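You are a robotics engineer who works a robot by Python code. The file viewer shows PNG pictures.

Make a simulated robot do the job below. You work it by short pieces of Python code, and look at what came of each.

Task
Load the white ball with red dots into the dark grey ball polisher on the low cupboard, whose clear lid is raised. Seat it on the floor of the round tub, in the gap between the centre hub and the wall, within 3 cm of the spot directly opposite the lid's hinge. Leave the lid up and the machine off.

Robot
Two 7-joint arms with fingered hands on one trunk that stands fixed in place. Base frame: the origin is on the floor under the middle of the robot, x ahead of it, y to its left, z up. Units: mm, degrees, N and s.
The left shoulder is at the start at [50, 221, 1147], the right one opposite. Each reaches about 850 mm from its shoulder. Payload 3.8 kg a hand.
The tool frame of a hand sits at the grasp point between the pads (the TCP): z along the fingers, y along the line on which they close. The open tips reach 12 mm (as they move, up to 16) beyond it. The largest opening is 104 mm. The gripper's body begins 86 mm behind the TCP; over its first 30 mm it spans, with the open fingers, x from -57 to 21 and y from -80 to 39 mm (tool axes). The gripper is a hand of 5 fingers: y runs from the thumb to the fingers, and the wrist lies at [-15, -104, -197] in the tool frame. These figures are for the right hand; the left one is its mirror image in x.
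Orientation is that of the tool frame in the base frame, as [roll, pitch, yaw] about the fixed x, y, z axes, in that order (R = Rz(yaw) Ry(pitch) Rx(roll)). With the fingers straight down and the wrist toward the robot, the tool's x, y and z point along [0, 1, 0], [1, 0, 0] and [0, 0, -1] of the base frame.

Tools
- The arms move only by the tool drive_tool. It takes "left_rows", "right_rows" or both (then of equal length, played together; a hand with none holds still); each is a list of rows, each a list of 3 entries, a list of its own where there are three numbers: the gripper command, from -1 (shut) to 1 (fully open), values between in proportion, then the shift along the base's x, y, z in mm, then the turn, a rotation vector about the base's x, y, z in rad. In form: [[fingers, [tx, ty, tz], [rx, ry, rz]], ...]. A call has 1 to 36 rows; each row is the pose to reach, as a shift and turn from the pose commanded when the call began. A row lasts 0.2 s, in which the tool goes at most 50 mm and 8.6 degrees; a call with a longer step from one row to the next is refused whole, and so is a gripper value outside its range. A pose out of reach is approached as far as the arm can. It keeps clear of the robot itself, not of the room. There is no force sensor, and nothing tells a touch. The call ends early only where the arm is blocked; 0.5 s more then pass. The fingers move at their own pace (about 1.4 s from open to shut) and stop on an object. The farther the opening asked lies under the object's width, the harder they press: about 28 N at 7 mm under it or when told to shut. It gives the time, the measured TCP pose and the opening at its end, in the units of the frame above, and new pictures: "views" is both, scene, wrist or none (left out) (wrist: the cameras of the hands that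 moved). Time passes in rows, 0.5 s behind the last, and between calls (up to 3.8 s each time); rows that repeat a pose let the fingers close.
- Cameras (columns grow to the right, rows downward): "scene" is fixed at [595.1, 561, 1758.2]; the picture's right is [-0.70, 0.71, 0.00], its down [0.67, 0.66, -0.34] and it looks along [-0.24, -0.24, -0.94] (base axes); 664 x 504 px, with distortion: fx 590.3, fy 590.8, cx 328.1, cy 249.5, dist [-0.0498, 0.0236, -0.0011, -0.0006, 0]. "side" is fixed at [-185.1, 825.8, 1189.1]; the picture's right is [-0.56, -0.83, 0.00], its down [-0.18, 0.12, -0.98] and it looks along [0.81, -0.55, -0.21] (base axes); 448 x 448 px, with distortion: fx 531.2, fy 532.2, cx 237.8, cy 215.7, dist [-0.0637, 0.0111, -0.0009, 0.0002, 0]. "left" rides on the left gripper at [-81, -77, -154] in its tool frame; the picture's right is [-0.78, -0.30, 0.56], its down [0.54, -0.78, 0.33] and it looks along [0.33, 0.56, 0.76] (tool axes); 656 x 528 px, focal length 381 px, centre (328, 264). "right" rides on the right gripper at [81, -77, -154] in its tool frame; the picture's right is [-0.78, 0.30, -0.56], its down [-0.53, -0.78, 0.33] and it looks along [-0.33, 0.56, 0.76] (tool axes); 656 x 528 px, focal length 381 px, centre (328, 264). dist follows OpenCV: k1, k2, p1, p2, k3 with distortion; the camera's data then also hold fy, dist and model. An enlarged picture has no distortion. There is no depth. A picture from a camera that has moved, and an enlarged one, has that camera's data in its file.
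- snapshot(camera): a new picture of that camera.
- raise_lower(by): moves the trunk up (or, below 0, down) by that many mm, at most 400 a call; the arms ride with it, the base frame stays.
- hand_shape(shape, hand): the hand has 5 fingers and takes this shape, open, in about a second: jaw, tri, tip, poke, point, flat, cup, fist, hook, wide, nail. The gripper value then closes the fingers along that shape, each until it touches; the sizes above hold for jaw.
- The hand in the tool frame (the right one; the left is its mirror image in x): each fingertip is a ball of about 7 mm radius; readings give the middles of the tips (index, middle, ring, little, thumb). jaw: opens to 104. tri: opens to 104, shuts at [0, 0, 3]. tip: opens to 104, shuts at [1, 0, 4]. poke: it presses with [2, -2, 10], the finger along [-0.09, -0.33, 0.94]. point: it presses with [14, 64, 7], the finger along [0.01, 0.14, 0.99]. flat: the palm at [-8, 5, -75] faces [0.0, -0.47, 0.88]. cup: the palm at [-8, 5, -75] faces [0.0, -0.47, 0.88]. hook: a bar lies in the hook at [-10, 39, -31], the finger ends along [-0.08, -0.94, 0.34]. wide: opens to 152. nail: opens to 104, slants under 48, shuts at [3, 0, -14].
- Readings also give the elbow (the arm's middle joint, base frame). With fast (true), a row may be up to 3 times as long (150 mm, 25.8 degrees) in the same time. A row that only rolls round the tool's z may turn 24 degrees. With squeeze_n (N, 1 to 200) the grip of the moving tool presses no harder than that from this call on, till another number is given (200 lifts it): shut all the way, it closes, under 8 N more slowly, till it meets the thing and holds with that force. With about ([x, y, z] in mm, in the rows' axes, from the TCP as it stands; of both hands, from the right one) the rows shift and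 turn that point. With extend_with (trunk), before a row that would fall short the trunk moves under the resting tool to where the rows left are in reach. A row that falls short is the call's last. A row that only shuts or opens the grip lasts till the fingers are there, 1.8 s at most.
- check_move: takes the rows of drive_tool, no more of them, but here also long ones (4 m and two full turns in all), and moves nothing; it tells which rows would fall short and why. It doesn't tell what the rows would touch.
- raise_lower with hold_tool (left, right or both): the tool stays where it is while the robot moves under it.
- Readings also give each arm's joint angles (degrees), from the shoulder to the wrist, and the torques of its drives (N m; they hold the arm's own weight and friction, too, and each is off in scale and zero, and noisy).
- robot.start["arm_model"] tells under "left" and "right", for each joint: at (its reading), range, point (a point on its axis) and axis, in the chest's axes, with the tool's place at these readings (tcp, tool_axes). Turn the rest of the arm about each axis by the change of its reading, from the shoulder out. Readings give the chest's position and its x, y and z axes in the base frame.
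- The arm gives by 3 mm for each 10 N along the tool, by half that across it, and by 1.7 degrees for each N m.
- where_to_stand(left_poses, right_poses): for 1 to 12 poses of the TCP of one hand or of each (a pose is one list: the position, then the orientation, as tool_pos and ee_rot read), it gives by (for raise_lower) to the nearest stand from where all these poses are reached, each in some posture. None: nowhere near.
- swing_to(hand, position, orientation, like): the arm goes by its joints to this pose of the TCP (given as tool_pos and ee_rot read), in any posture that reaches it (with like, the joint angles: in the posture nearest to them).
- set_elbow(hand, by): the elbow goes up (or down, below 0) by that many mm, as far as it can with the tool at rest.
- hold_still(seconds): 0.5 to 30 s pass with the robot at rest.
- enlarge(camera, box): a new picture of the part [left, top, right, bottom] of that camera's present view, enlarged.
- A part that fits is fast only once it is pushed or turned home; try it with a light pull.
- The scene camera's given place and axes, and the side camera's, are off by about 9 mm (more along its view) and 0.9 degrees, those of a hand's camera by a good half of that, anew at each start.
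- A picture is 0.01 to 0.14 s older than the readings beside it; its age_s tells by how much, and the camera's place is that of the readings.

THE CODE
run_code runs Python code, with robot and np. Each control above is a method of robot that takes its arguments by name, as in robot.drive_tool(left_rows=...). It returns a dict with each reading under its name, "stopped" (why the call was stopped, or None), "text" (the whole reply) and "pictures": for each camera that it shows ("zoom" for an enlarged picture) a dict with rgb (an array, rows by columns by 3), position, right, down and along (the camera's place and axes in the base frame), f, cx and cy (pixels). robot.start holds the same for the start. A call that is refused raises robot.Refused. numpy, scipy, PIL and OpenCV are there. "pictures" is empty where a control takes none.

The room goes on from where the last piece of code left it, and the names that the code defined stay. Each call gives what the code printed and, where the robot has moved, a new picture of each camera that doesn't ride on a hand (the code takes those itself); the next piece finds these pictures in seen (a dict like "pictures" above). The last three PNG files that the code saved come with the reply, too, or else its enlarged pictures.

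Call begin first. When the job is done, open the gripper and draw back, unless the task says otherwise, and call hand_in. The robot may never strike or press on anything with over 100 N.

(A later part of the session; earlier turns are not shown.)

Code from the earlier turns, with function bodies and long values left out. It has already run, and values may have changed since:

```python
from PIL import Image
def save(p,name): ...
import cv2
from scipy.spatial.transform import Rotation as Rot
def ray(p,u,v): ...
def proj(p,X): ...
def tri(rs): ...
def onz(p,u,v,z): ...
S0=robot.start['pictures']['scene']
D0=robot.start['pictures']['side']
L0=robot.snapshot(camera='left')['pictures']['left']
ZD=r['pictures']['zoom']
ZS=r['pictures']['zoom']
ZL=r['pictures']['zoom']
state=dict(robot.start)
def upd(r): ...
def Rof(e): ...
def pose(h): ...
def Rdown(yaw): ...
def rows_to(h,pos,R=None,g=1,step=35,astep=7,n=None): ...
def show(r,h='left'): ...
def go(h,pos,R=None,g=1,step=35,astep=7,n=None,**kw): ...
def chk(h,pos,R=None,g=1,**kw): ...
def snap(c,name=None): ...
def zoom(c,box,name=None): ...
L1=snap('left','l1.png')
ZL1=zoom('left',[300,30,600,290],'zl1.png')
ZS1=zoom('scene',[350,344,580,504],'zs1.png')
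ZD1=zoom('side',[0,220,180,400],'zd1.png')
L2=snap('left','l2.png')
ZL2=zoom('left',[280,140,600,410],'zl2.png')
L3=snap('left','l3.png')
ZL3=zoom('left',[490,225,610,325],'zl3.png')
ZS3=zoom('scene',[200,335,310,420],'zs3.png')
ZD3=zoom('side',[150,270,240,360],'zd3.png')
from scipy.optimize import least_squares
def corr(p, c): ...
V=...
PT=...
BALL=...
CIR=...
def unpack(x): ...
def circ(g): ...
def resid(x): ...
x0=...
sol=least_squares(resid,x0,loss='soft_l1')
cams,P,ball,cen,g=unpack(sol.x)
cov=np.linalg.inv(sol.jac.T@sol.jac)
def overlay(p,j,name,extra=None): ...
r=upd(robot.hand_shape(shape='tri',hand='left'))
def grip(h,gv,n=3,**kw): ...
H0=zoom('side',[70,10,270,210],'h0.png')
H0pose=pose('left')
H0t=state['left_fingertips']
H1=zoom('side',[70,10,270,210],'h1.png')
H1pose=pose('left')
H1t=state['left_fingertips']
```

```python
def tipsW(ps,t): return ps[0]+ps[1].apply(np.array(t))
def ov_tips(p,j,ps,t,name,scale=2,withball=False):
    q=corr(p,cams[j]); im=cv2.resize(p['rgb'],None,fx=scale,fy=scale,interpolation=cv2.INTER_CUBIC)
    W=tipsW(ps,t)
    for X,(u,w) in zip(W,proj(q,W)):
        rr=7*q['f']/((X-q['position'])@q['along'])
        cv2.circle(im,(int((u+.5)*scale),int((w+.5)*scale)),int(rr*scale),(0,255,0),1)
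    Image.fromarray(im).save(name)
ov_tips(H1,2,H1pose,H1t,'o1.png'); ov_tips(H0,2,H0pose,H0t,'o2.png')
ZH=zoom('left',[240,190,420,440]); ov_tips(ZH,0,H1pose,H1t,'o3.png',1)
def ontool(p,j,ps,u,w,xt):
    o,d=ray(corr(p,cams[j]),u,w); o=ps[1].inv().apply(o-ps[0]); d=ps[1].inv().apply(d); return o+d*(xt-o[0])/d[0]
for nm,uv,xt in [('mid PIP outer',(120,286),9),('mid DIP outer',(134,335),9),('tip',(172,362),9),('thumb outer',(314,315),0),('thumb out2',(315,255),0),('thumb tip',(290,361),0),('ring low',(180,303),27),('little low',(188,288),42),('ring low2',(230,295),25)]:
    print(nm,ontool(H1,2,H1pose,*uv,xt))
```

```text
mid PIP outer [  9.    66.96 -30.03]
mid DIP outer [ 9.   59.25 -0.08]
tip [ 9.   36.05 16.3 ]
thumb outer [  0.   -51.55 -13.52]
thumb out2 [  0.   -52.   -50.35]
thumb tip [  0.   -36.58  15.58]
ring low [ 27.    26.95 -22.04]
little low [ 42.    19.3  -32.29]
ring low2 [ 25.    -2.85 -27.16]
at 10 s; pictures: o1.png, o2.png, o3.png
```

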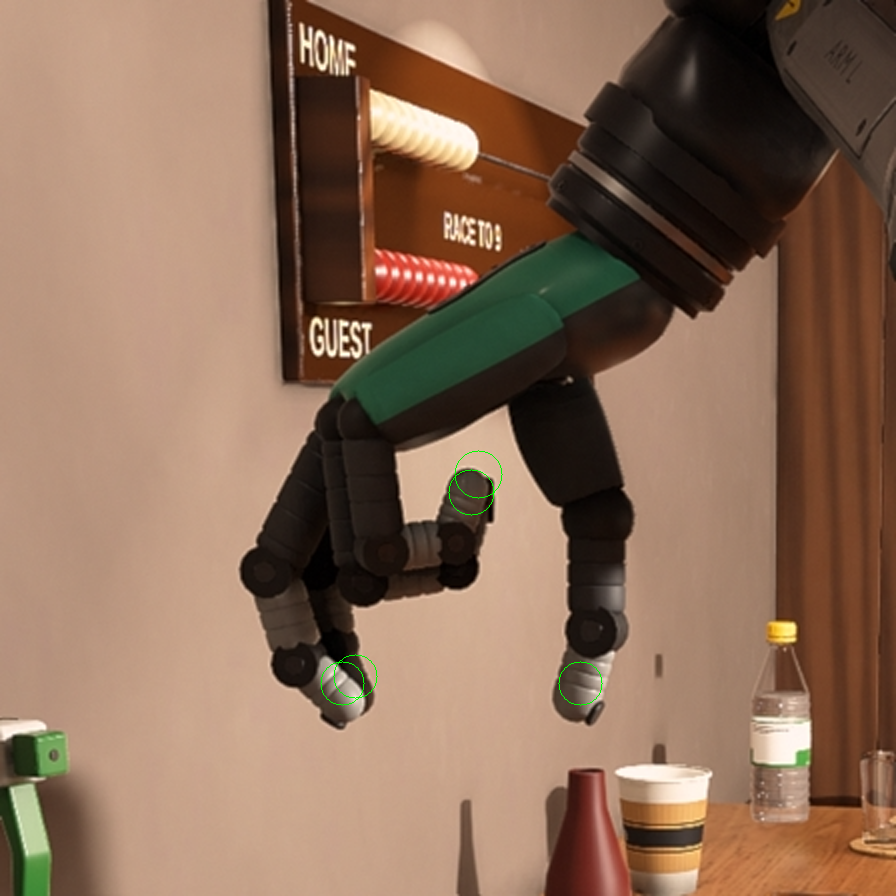

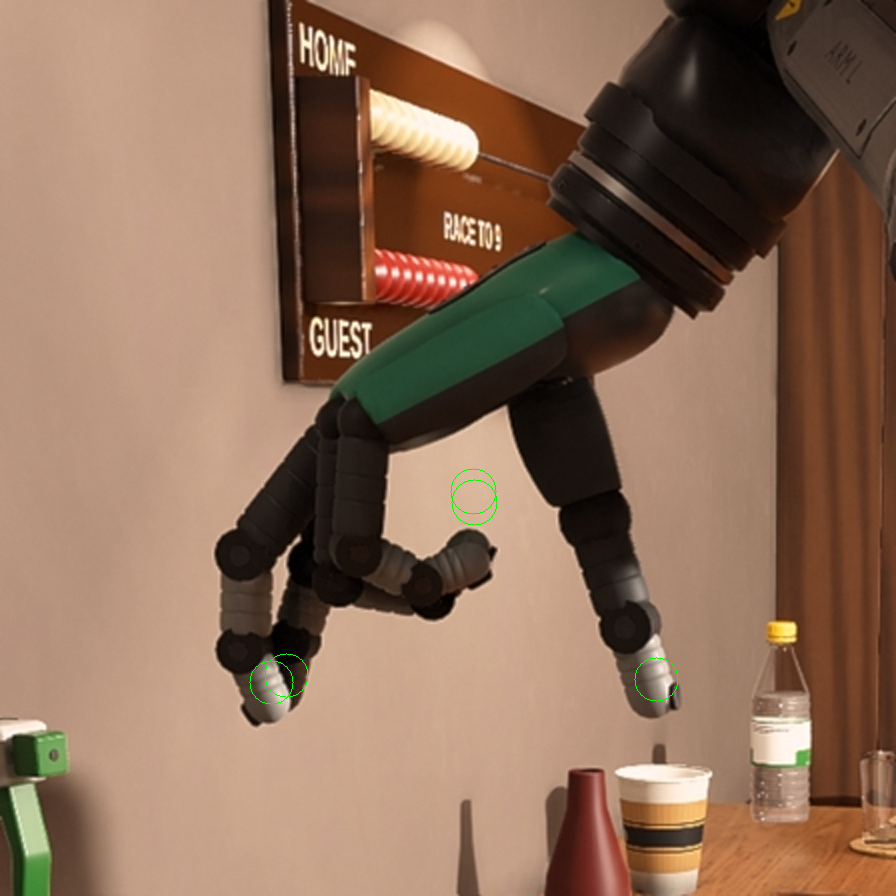

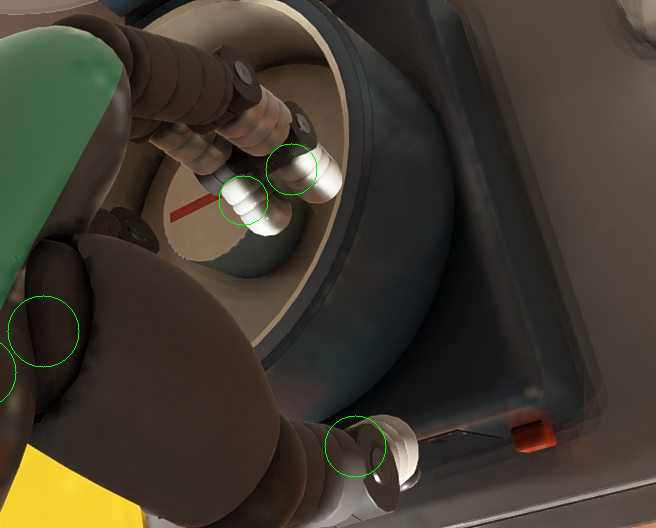

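```python
V.update({'H0':(H0,2),'H1':(H1,2),'ZH':(ZH,0)})
W1=tipsW(H1pose,H1t);W0=tipsW(H0pose,H0t)
def dirW(ps,v): v=np.array(v,float); return ps[1].apply(v/np.linalg.norm(v))
KN=[('H1',288.5,348,W1[4],dirW(H1pose,[0,.3,1])),('H1',172,349.5,W1[1],dirW(H1pose,[0,-.8,.6])),
    ('H0',327,346.5,W0[4],dirW(H0pose,[0,-.3,1])),('H0',133.5,349.5,W0[1],dirW(H0pose,[0,-.5,.85])),
    ('ZH',320,180,W1[0],dirW(H1pose,[0,-.7,.7])),('ZH',267,212,W1[1],dirW(H1pose,[0,-.8,.6])),('ZH',389,444,W1[4],dirW(H1pose,[0,.3,1]))]
def resid2(x):
    r=resid(x[:-1]); cams=x[:18].reshape(3,6); e=[]
    for v,u,w,X,dv in KN:
        o,d=ray(corr(V[v][0],cams[V[v][1]]),u,w); e+=list(np.cross(X+dv*x[-1]-o,d)/1.2)
    return np.r_[r,e,(x[-1]-1)/1.5]
sol2=least_squares(resid2,np.r_[sol.x,1],loss='soft_l1')
cams,P,ball,cen,g=unpack(sol2.x[:-1])
print(cams,P,ball,cen,{k:round(float(v),1) for k,v in g.items()},sol2.x[-1],sep='\n'); print('rms',np.sqrt(np.mean(sol2.fun**2)),sol2.fun[-22:])
cov=np.linalg.inv(sol2.jac.T@sol2.jac); print(np.sqrt(np.diag(cov))[-14:])
ov_tips(ZH,0,H1pose,H1t,'o3.png',1)
```

```text
[[ -3.79   0.47 -10.24   0.22   0.79   0.1 ]
 [ -1.2   -1.74  -7.72   0.04   0.54   0.6 ]
 [ -1.14   5.29  -1.48   0.08   0.09  -0.15]]
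{'sl': array([449.31, 719.43, 946.95]), 'sr': array([491.73, 676.78, 946.83]), 'dot': array([587.17, 393.88, 854.37]), 'c1': array([588.57, 331.37, 795.92]), 'c2': array([573.44, 318.42, 794.12]), 'c3': array([576.41, 343.37, 794.54]), 'h1': array([ 591.44,  781.57, 1006.59]), 'h2': array([ 552.16,  820.56, 1007.28]), 'y1': array([215.37, 732.73, 796.36])}
[587.33 393.71 825.34  28.78]
[470.57 698.07]
{'zrim': 976.3, 'rin': 105.1, 'rout': 121.1, 'zfl': 904.5, 'rfl': 101.8, 'zhub': 946.9, 'rhub': 36.0}
1.7072023389356954
rms 0.5616623556081012 [-0.31 -0.46 -0.32  0.02  0.08 -0.1  -0.06 -0.13  0.14  0.12 -0.06  1.14
 -0.99 -0.18 -0.19 -0.21  0.41  0.37 -0.82 -0.92 -0.27  0.47]
[1.16 1.17 2.18 0.19 0.96 1.17 1.94 0.72 1.01 2.76 1.16 1.73 0.56 1.  ]
at 10 s; pictures: o3.png
```

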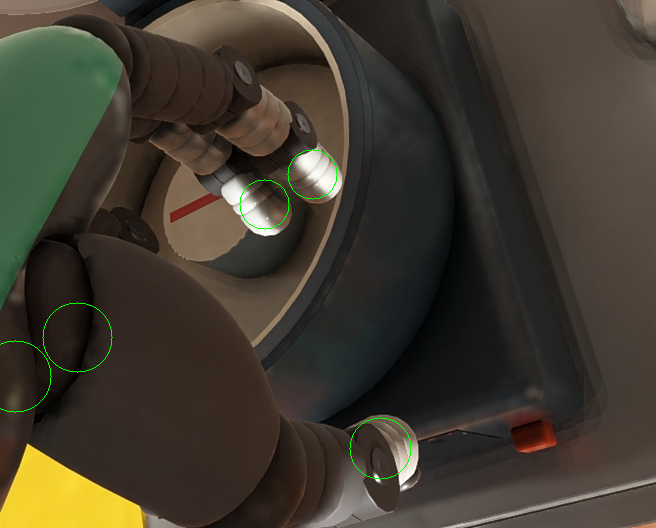

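```python
hm=(P['h1']+P['h2'])/2; uh=(hm[:2]-cen)/np.linalg.norm(hm[:2]-cen); print('hinge dir',uh,np.degrees(np.arctan2(uh[1],uh[0])))
tgt=np.r_[cen-uh*69.5,g['zfl']+28.7]; print('target',tgt)
U=np.r_[uh,0]; T=np.cross([0,0,1],U)
Rplace=Rot.from_rotvec(T*np.radians(5))*Rdown(-35)
print('up dir of hand',Rplace.apply([0,0,-1]), Rplace.as_euler('xyz',degrees=True))
Rg=Rdown(-30)
def seq(h,wps,gv):
    p0,R0=pose(h); return [[gv,(np.array(p)-p0).tolist(),(R*R0.inv()).as_rotvec().tolist()] for p,R in wps]
wps=[([540,410,1050],Rdown(10)),([587,394,950],Rg),([587,394,828],Rg),([587,394,1050],Rg),(tgt+[0,0,120],Rplace),(tgt+[0,0,3],Rplace)]
print(robot.check_move(left_rows=seq('left',wps,0.1))['text'])
print(robot.where_to_stand(left_poses=[list(map(float,np.r_[p,R.as_euler('xyz',degrees=True)])) for p,R in wps])['text'])
```

```text
hinge dir [0.7  0.71] 45.49612747779701
target [421.85 648.5  933.2 ]
up dir of hand [0.06 0.06 1.  ] [-179.17    4.93   55.04]
every row is in reach
left fingertips at the last pose, as now bent (base frame): [[447.0, 620.0, 932.0], [457.0, 634.0, 931.0], [435.0, 675.0, 990.0], [441.0, 686.0, 995.0], [393.0, 668.0, 934.0]]
by: None
at 10 s; pictures: scene, side
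```

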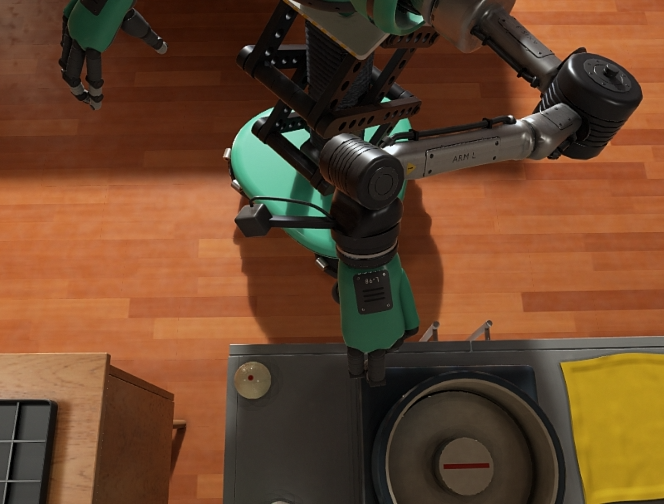

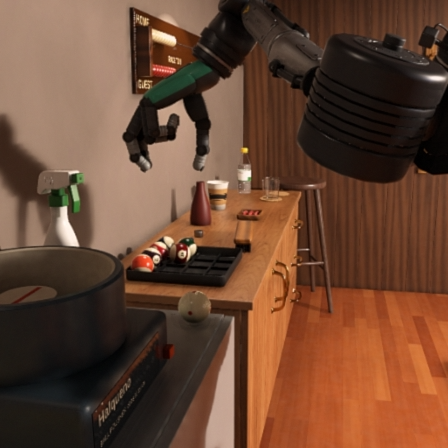

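```python
def wts(p,R): return robot.where_to_stand(left_poses=[list(map(float,np.r_[p,R.as_euler('xyz',degrees=True)]))])['text']
for p,R in wps: print(np.round(p),wts(p,R))
for psi in (-35,-25,-15):
  for tl in (0,5):
    R=Rot.from_rotvec(T*np.radians(tl))*Rdown(psi)
    print(psi,tl,wts(tgt+[0,0,3],R),wts(tgt+[0,0,100],R))
```

```text
[ 540  410 1050] by: 0.0
[587 394 950] by: -100.0
[587 394 828] by: -100.0
[ 587  394 1050] by: 0.0
[ 422.  649. 1053.] by: None
[422. 649. 936.] by: -100.0
-35 0 by: -100.0 by: 0.0
-35 5 by: -100.0 by: None
-25 0 by: -100.0 by: 0.0
-25 5 by: -100.0 by: 0.0
-15 0 by: -100.0 by: 0.0
-15 5 by: -100.0 by: 0.0
at 10 s; pictures: scene, side
```

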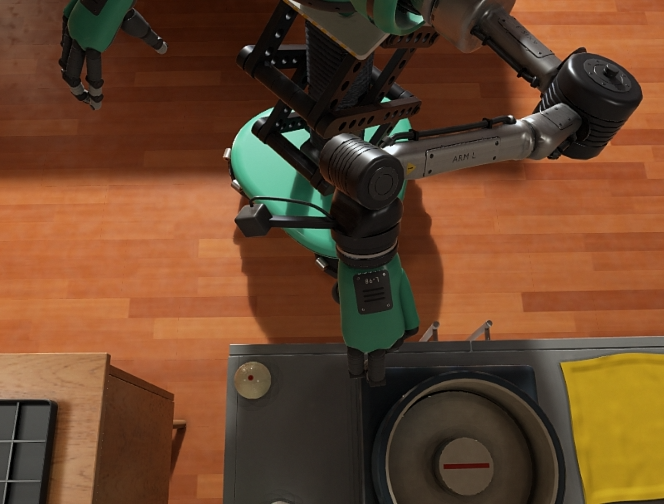

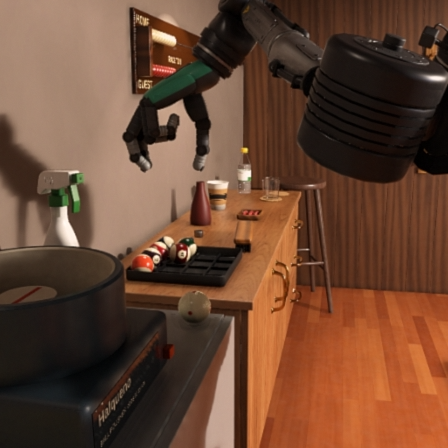

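```python
Rplace=Rdown(-33)
print(robot.check_move(left_rows=seq('left',[([440,560,1080],Rdown(10)),(tgt+[0,0,110],Rplace)],0.1))['text'])
r=go('left',[440,560,1080],Rdown(10),g=0.1)
r=go('left',tgt+[0,0,110],Rplace,g=0.1)
print(r['chest position'],r['chest axes'])
L4=snap('left','l4.png')
```

```text
every row is in reach
left fingertips at the last pose, as now bent (base frame): [[448.0, 621.0, 1039.0], [458.0, 635.0, 1039.0], [431.0, 672.0, 1100.0], [436.0, 683.0, 1106.0], [392.0, 667.0, 1041.0]]
stopped None | pos [441.1, 559.5, 1078.7] rot [-179.9, -0.1, 100.0] gap 57.0 
  joints [-38.6, 81.4, 73.5, 96.2, 81.8, -80.4, 6.9] elbow [46.3, 511.7, 1132.5] 
  torq [8.02, 11.87, 7.62, 0.94, -0.29, 0.78, 0.1]
stopped None | pos [422.1, 647.2, 1044.9] rot [-179.9, 0.2, 56.6] gap 57.0 
  joints [-40.4, 95.0, 62.7, 51.7, 117.8, -88.1, -64.7] elbow [97.3, 512.1, 1172.1] 
  torq [9.77, 12.81, 6.65, 0.98, 0.79, 0.5, 0.09]
[11.5, -0.2, 1153.0] [[0.9901, 0.0, -0.1403], [0.0, 1.0, -0.0001], [0.1403, 0.0001, 0.9901]]
at 14 s; pictures: scene, side, l4.png
```

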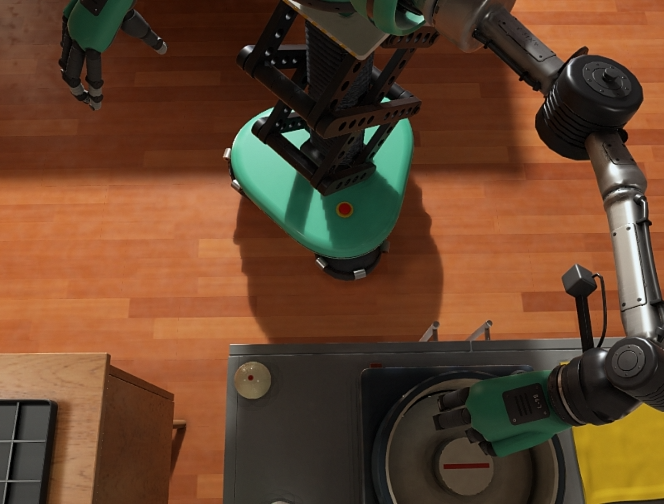

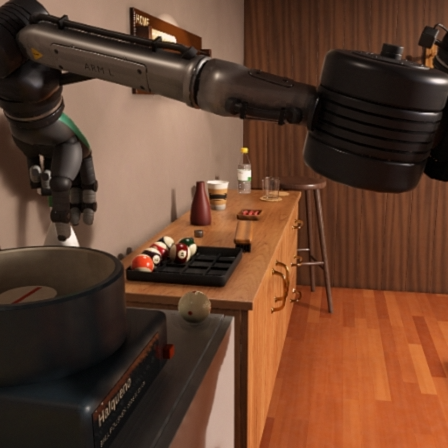

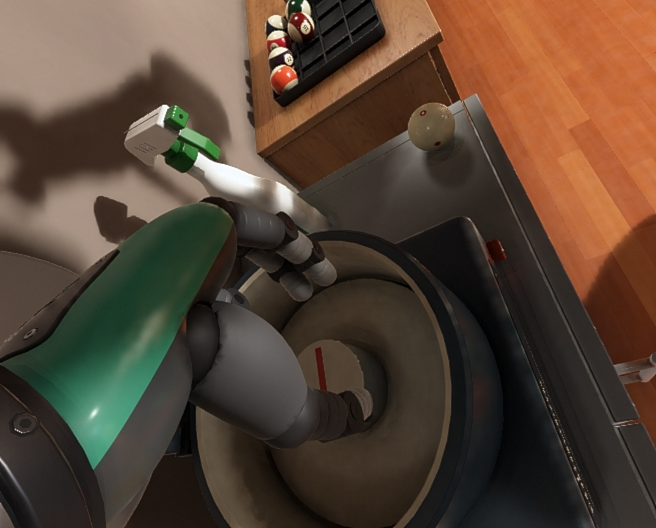

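```python
ZL4=zoom('left',[180,210,540,528]); overlay(ZL4,0,'o1.png',[tgt-[0,0,28.7]])
H2=zoom('side',[0,110,170,280]); H2pose=pose('left'); H2t=state['left_fingertips']; ov_tips(H2,2,H2pose,H2t,'o2.png')
ZS4=zoom('scene',[380,350,580,504]); ov_tips(ZS4,1,H2pose,H2t,'o3.png',1)
print(proj(corr(L4,cams[0]),[ball[:3],P['c2']]))
```

```text
[[430.9  128.5 ]
 [475.25  95.  ]]
at 14 s; pictures: o1.png, o2.png, o3.png
```

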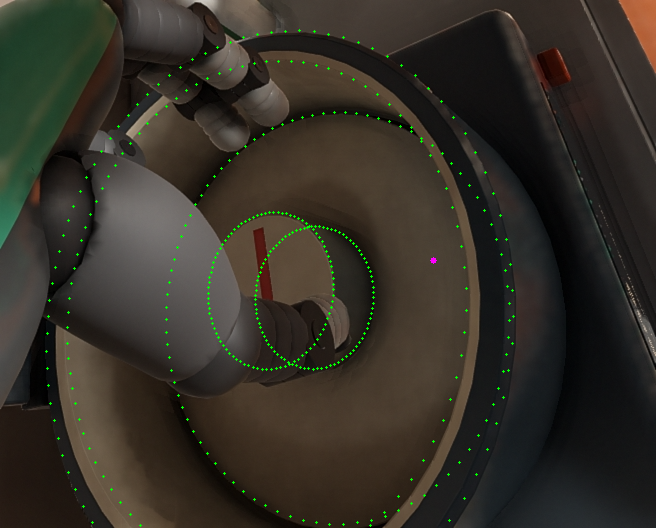

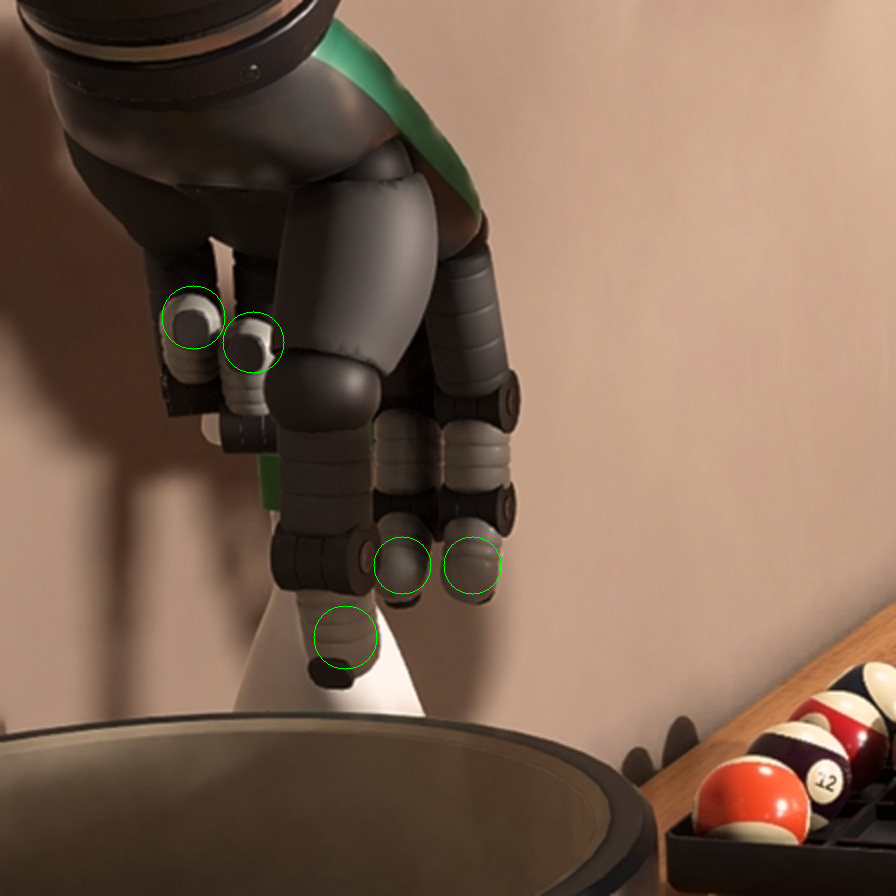

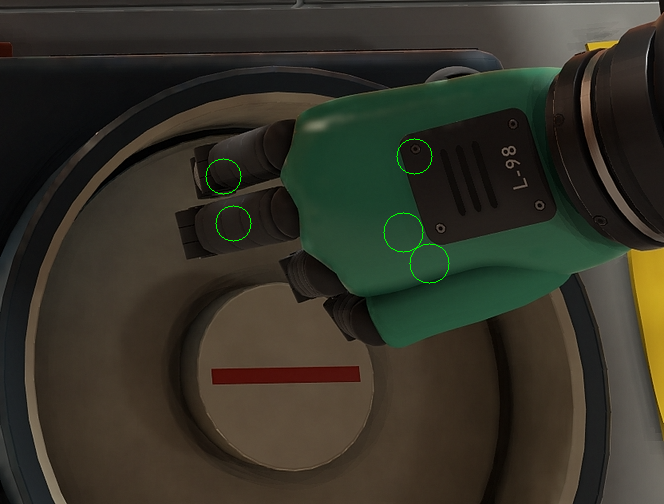

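```python
Rg=Rdown(-25)
r=go('left',[520,490,1060],Rg,g=0.8)
r=go('left',[587,394,1000],Rg,g=0.8)
r=go('left',[587.3,393.7,900],Rg,g=0.8,step=25)
print(r['left_fingertips'])
L5=snap('left','l5.png')
```

```text
stopped None | pos [519.9, 492.7, 1059.8] rot [-179.9, 0.0, 65.2] gap 95.6 
  joints [-38.6, 99.3, 58.3, 79.5, 111.5, -69.4, -28.7] elbow [114.8, 504.2, 1184.4] 
  torq [11.93, 10.56, 8.23, -0.36, 0.54, 0.79, -0.06]
stopped None | pos [586.0, 392.0, 998.0] rot [-179.9, 0.1, 65.2] gap 95.6 
  joints [-48.6, 111.9, 54.8, 82.9, 112.8, -52.0, -17.8] elbow [171.7, 486.4, 1205.2] 
  torq [15.87, 6.45, 8.18, -1.65, 0.15, 0.89, 0.02]
stopped None | pos [589.6, 395.0, 900.5] rot [-179.9, -0.3, 65.1] gap 95.6 
  joints [-55.3, 115.2, 44.5, 81.6, 119.4, -36.3, -24.1] elbow [187.6, 476.0, 1195.1] 
  torq [18.27, 5.92, 8.68, -2.85, 0.24, 0.9, 0.06]
[[-8.5, 53.6, 3.9], [8.7, 53.2, 4.5], [24.9, -7.1, -55.0], [36.7, -10.0, -62.1], [0.3, -54.8, 2.9]]
at 19 s; pictures: scene, side, l5.png
```

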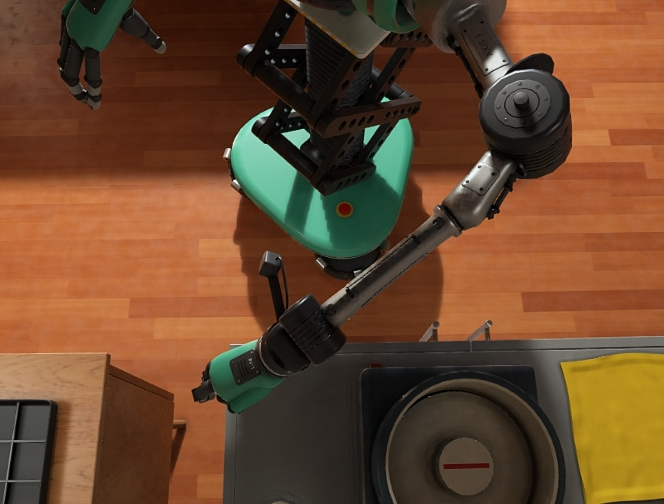

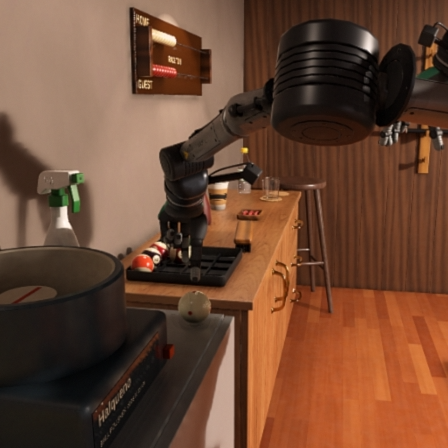

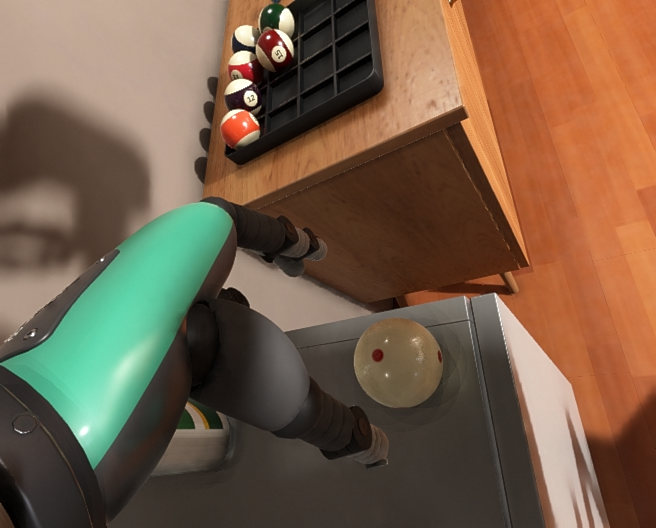

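```python
ZL5=zoom('left',[335,305,465,420],'zl5.png')
H3=zoom('side',[140,225,250,335]); H3pose=pose('left'); H3t=state['left_fingertips']; ov_tips(H3,2,H3pose,H3t,'o2.png')
def ballcirc(p,j,X,name,scale=1):
    q=corr(p,cams[j]); im=p['rgb'].copy(); v=X-q['position']; D=np.linalg.norm(v); v/=D
    a=np.cross(v,[0,0,1]); a/=np.linalg.norm(a); b=np.cross(v,a); R=28.6; t=np.linspace(0,2*np.pi,50)
    c=X-v*R*R/D; rr=R*np.sqrt(1-R*R/D/D)
    for u,w in proj(q,c+rr*(np.outer(np.cos(t),a)+np.outer(np.sin(t),b))): cv2.circle(im,(int(round(u)),int(round(w))),1,(0,255,0),-1)
    Image.fromarray(im).save(name)
ballcirc(ZL5,0,ball[:3],'zl5.png')
```

```text
at 19 s; pictures: o2.png, zl5.png
```

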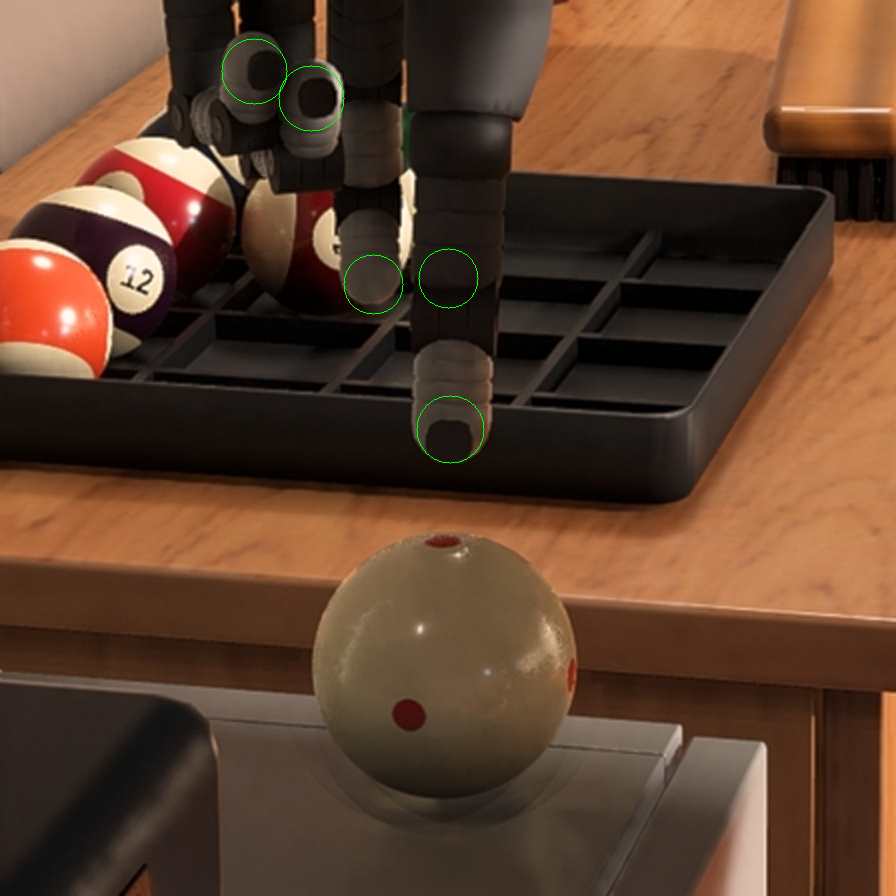

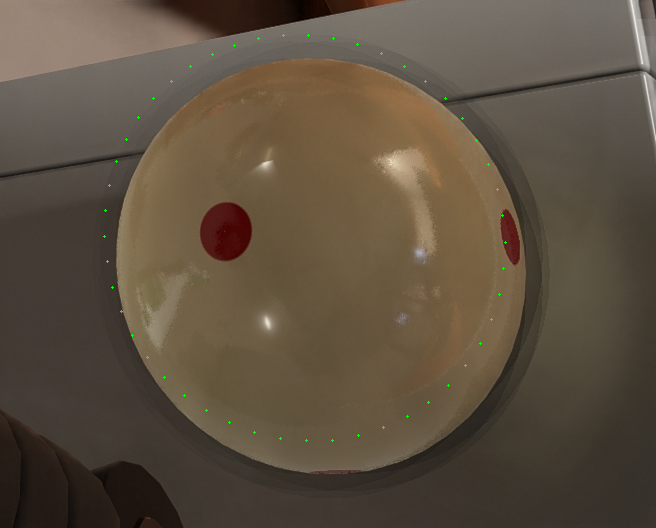

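```python
V.update({'ZL5':(ZL5,0),'ZL4':(ZL4,0),'L4':(L4,0),'L5':(L5,0),'H2':(H2,2),'H3':(H3,2)})
BALL['ZL5']=[(116,255),(310,58),(526,275),(335,474)]
PT['dot'].append(('ZL5',226,231.5)); PT['c2']+= [('L5',496,293),('L4',477,93.5)]; PT['c1'].append(('L5',466,296)); PT['c3'].append(('ZL5',645,72))
PT['sr'].append(('ZL4',258,229))
CIR['rimin']['ZL4']=[(290,62),(370,86),(440,185),(468,320),(440,460)]
CIR['floor']['ZL4']=[(340,113),(250,145),(200,452),(260,508)]
CIR['hub']['ZL4']=[(210,275),(272,214),(334,280)]
CIR['hubb']['ZL4']=[(378,295),(355,242)]
W2=tipsW(H2pose,H2t);W3=tipsW(H3pose,H3t)
KN+=[('H2',200.5,284,W2[1],dirW(H2pose,[0,-.8,.6])),('H2',235.5,284,W2[0],dirW(H2pose,[0,-.7,.7])),('H2',171.5,321,W2[4],dirW(H2pose,[0,.3,1])),
     ('H3',185.5,137,W3[1],dirW(H3pose,[0,-.5,.85])),('H3',225.5,210.5,W3[4],dirW(H3pose,[0,-.3,1]))]
sol3=least_squares(resid2,sol2.x,loss='soft_l1')
cams,P,ball,cen,g=unpack(sol3.x[:-1])
print(cams,ball,cen,{k:round(float(v),1) for k,v in g.items()},sol3.x[-1],sep='\n'); print('rms',np.sqrt(np.mean(sol3.fun**2)),np.sort(np.abs(sol3.fun))[-10:])
def ballfit(p,j,pts,R=28.7,x0=None):
    q=corr(p,cams[j]); rs=[ray(q,u,w) for u,w in pts]
    return least_squares(lambda X:[np.linalg.norm(np.cross(X-o,d))-R for o,d in rs],ball[:3] if x0 is None else x0).x
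b5=ballfit(ZL5,0,BALL['ZL5']); print('ball from close view alone',b5,'tool',H3pose[1].inv().apply(b5-H3pose[0]))
print('fit ball in tool',H3pose[1].inv().apply(ball[:3]-H3pose[0]))
ballcirc(ZL5,0,ball[:3],'zl5.png')
```

```text
[[-4.6  -0.2  -5.67 -0.03  0.95  0.36]
 [-0.81 -1.02 -2.82  0.01  0.68  0.63]
 [ 2.72  1.06 -3.62 -0.3  -0.19 -0.26]]
[585.14 395.81 823.74  28.67]
[469.23 698.96]
{'zrim': 974.4, 'rin': 104.5, 'rout': 120.4, 'zfl': 901.5, 'rfl': 102.0, 'zhub': 945.6, 'rhub': 35.8}
1.63278589746226
rms 0.6864204201125135 [1.63 1.79 1.84 1.96 2.26 2.4  2.45 2.53 2.73 2.83]
ball from close view alone [584.76 396.   823.7 ] tool [-1.53 -4.68 76.8 ]
fit ball in tool [-1.55 -4.26 76.76]
at 19 s; pictures: zl5.png
```

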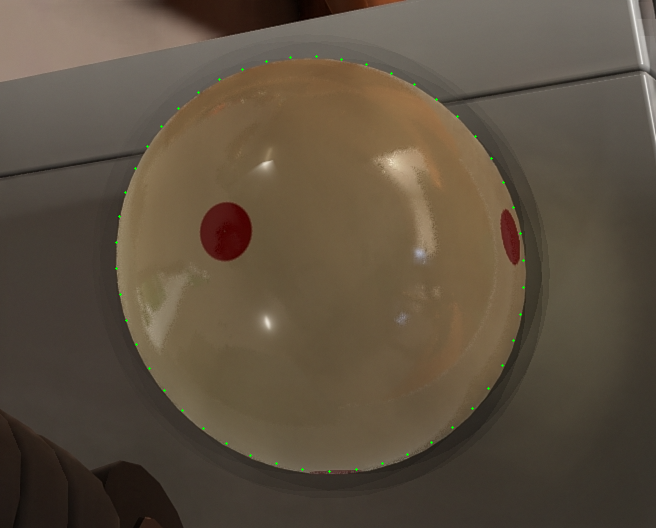

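```python
r=go('left',[585,395.5,870],Rg,g=0.8,step=15)
r=go('left',[585,395.5,826],Rg,g=0.8,step=12)
print(r['left_fingertips'])
L6=snap('left'); ballcirc(L6,0,ball[:3],'l6.png')
H4=zoom('side',[145,255,245,355]); H4pose=pose('left'); H4t=state['left_fingertips']; ov_tips(H4,2,H4pose,H4t,'o2.png')
print('ball in tool',H4pose[1].inv().apply(ball[:3]-H4pose[0]))
```

```text
stopped None | pos [582.8, 395.4, 871.5] rot [-179.9, 0.1, 64.6] gap 95.6 
  joints [-58.4, 116.2, 42.0, 80.7, 124.2, -32.0, -28.9] elbow [192.2, 476.8, 1191.4] 
  torq [16.52, 4.51, 7.36, -2.29, 0.12, 0.7, 0.13]
stopped None | pos [585.5, 395.5, 825.5] rot [-179.9, 0.2, 65.2] gap 95.6 
  joints [-63.0, 120.0, 38.6, 77.8, 132.9, -25.4, -35.3] elbow [210.5, 466.2, 1180.8] 
  torq [17.29, 3.4, 6.73, -2.56, 0.09, 0.77, 0.09]
[[-8.5, 53.6, 3.9], [8.7, 53.2, 4.5], [24.9, -7.1, -55.0], [36.7, -10.0, -62.1], [0.3, -54.8, 2.9]]
ball in tool [ 0.14 -0.46  1.76]
at 21 s; pictures: scene, side, l6.png, o2.png
```

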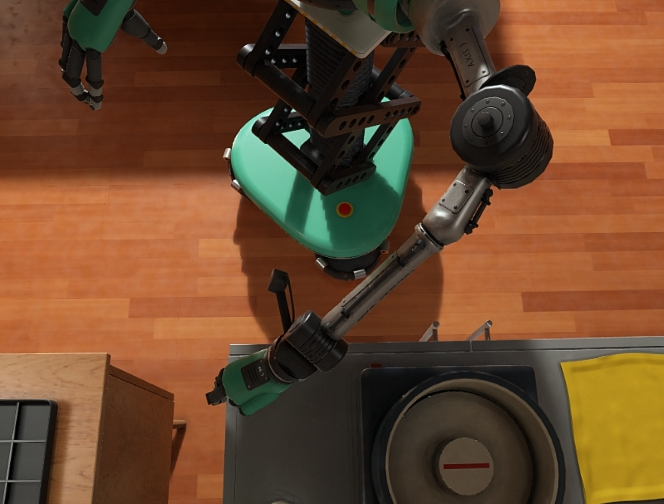

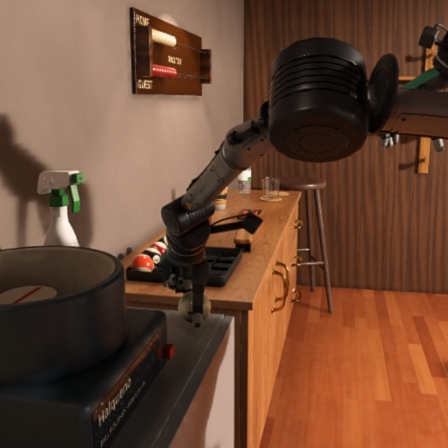

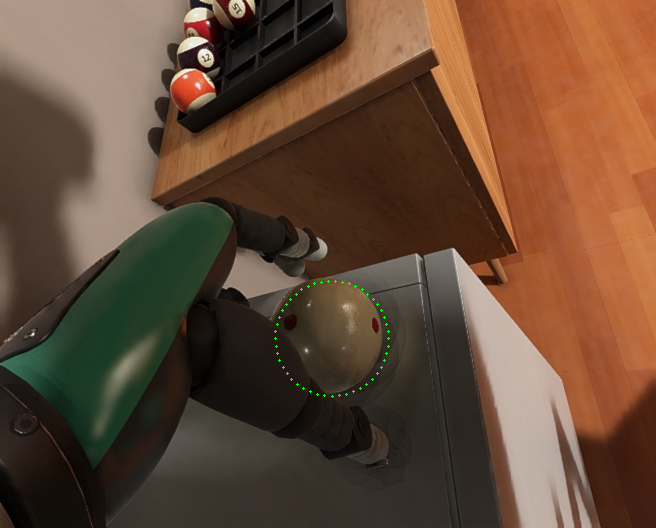

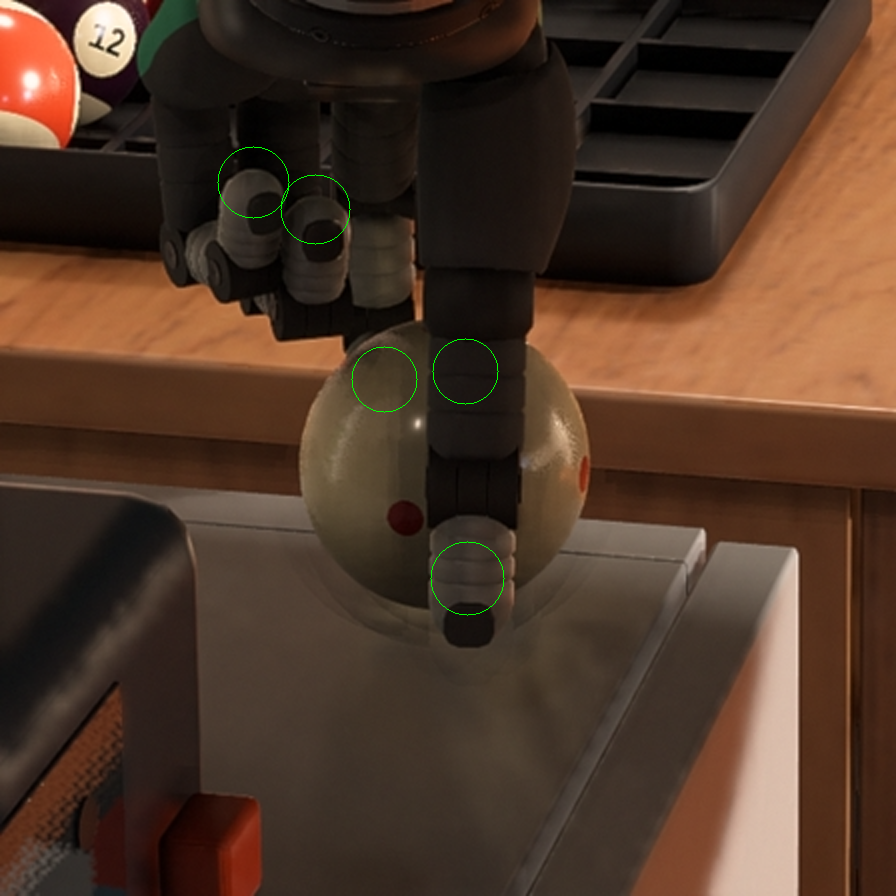

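```python
r=upd(robot.hold_still(seconds=0.5)); show(r)
ZL6=zoom('left',[240,200,430,480]); ballcirc(ZL6,0,ball[:3],'zl6.png')
print(ZL6['position'],L6['position'])
H4=zoom('side',[145,255,245,355]); H4pose=pose('left'); H4t=state['left_fingertips']; ov_tips(H4,2,H4pose,H4t,'o2.png')
```

```text
stopped None | pos [585.5, 395.4, 825.7] rot [-179.9, 0.2, 65.2] gap 95.6 
  joints [-63.0, 120.0, 38.6, 77.8, 132.9, -25.4, -35.3] elbow [210.5, 466.2, 1180.8] 
  torq [16.54, 3.82, 7.13, -2.9, 0.19, 0.66, 0.03]
[481.7 353.1 980.6] [481.8 353.1 980.5]
at 22 s; pictures: scene, side, zl6.png, o2.png
```

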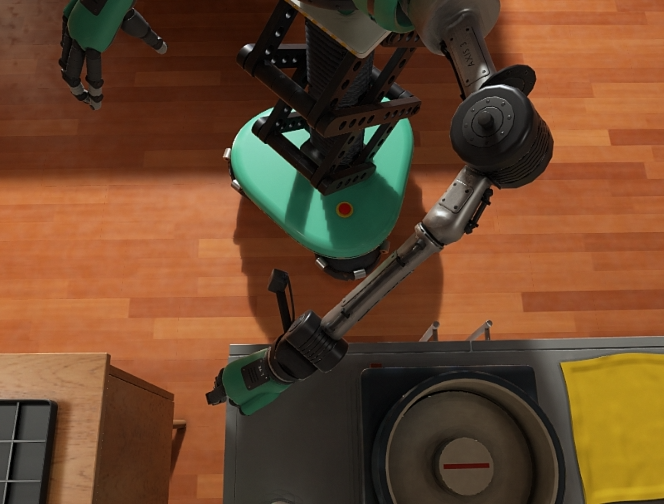

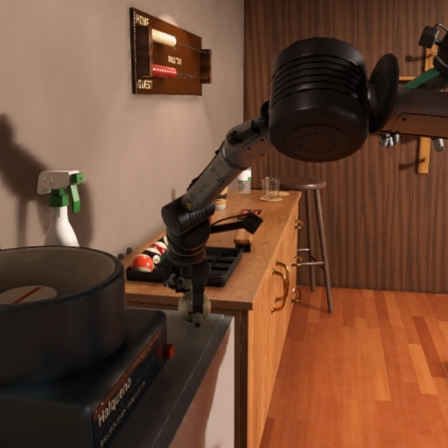

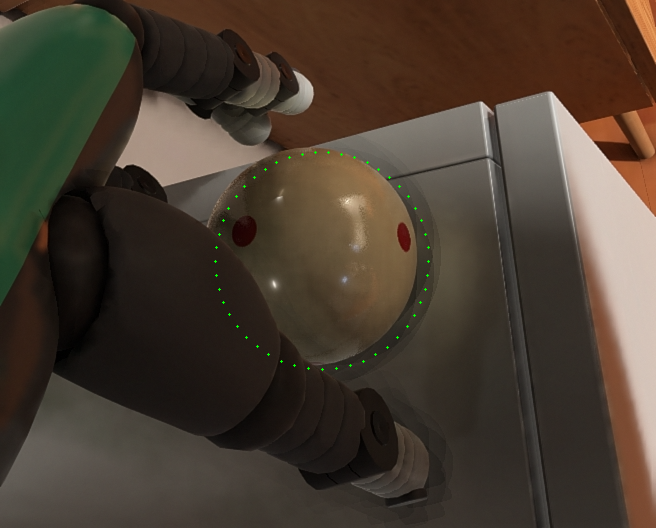

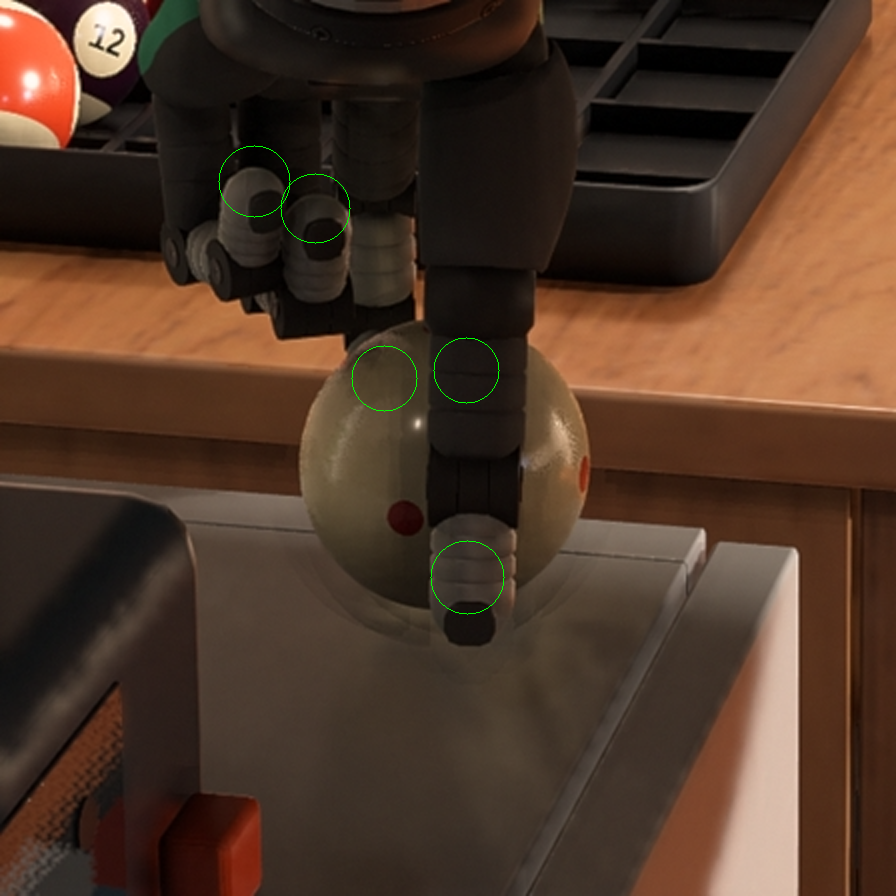

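```python
b6=ballfit(ZL6,0,[(312,147),(417,250),(385,327),(335,361),(235,181),(385,177)]); print(b6,H4pose[1].inv().apply(b6-H4pose[0]))
def rel(h,d,gv,n=1,rv=(0,0,0),**kw):
    rows=[[gv,(np.array(d,float)*(i+1)/n).tolist(),(np.array(rv,float)*(i+1)/n).tolist()] for i in range(n)]
    r=upd(robot.drive_tool(**{h+'_rows':rows},**kw)); show(r,h); return r
r=rel('left',[0,0,4],0.45,n=3)
print(r['left_fingertips'])
ZL7=zoom('left',[240,200,430,480]); ballcirc(ZL7,0,ball[:3],'zl6.png')
H5=zoom('side',[145,255,245,355]); H5pose=pose('left'); H5t=state['left_fingertips']; ov_tips(H5,2,H5pose,H5t,'o2.png')
```

```text
[589.07 396.68 823.7 ] [2.66 2.7  1.99]
stopped None | pos [586.2, 396.6, 830.1] rot [-179.9, 0.2, 65.2] gap 74.7 
  joints [-62.3, 119.7, 38.5, 77.9, 132.6, -25.9, -35.0] elbow [208.2, 465.0, 1186.2] 
  torq [16.74, 4.43, 6.62, -2.89, 0.22, 0.61, 0.06]
[[-8.4, 44.5, 4.4], [9.2, 44.9, 3.6], [24.9, -7.1, -55.0], [36.8, -8.6, -61.7], [0.0, -46.3, 2.8]]
at 24 s; pictures: scene, side, zl6.png, o2.png
```

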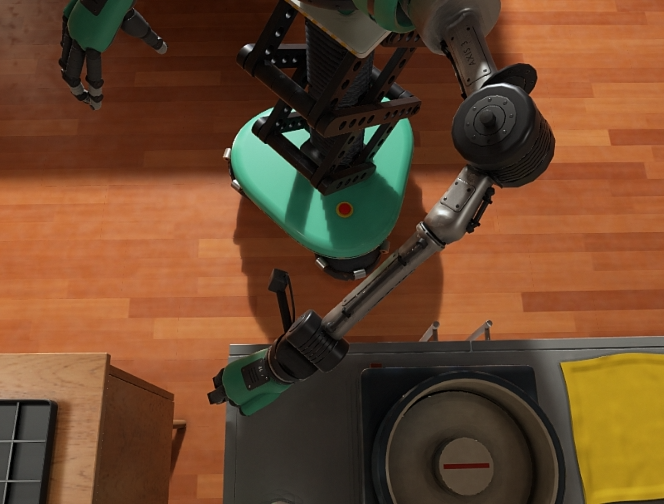

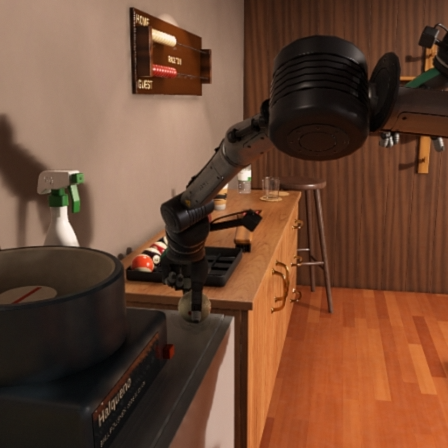

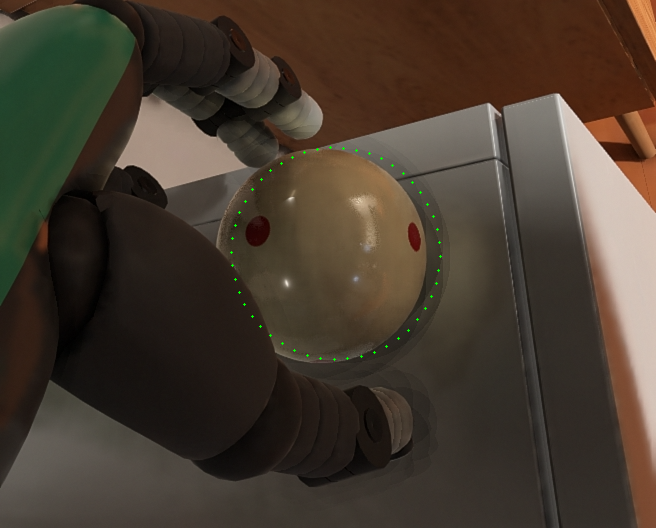

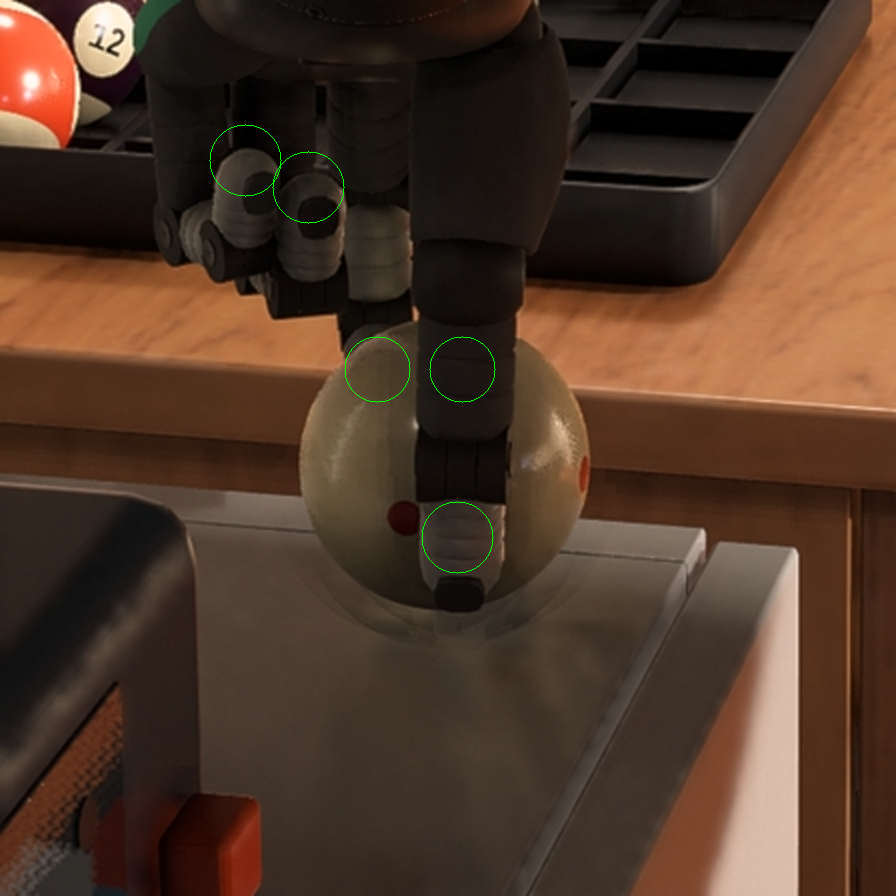

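```python
grip('left',0.25,n=2,squeeze_n=12)
r=grip('left',-1,n=4,squeeze_n=12); show(r)
ZL8=zoom('left',[240,200,430,480],'zl8.png')
H6=zoom('side',[145,255,245,355],'h6.png')
```

```text
grip 0.25 gap 64.6 [[-7.7, 40.1, 4.0], [9.2, 39.0, 4.0], [24.9, -7.1, -55.0], [35.9, -7.5, -61.7], [-0.6, -39.5, 3.4]] None
grip -1 gap 26.1 [[-8.4, 20.5, 4.8], [9.1, 18.0, 4.0], [24.9, -7.1, -55.0], [36.2, -7.9, -61.8], [-0.4, -19.6, 3.1]] None
stopped None | pos [586.2, 396.6, 830.2] rot [-179.9, 0.2, 65.2] gap 26.1 
  joints [-62.2, 119.7, 38.5, 77.9, 132.6, -26.0, -35.0] elbow [208.2, 465.0, 1186.2] 
  torq [16.45, 4.17, 6.7, -2.8, 0.19, 0.74, 0.01]
at 27 s; pictures: scene, side, zl8.png, h6.png
```

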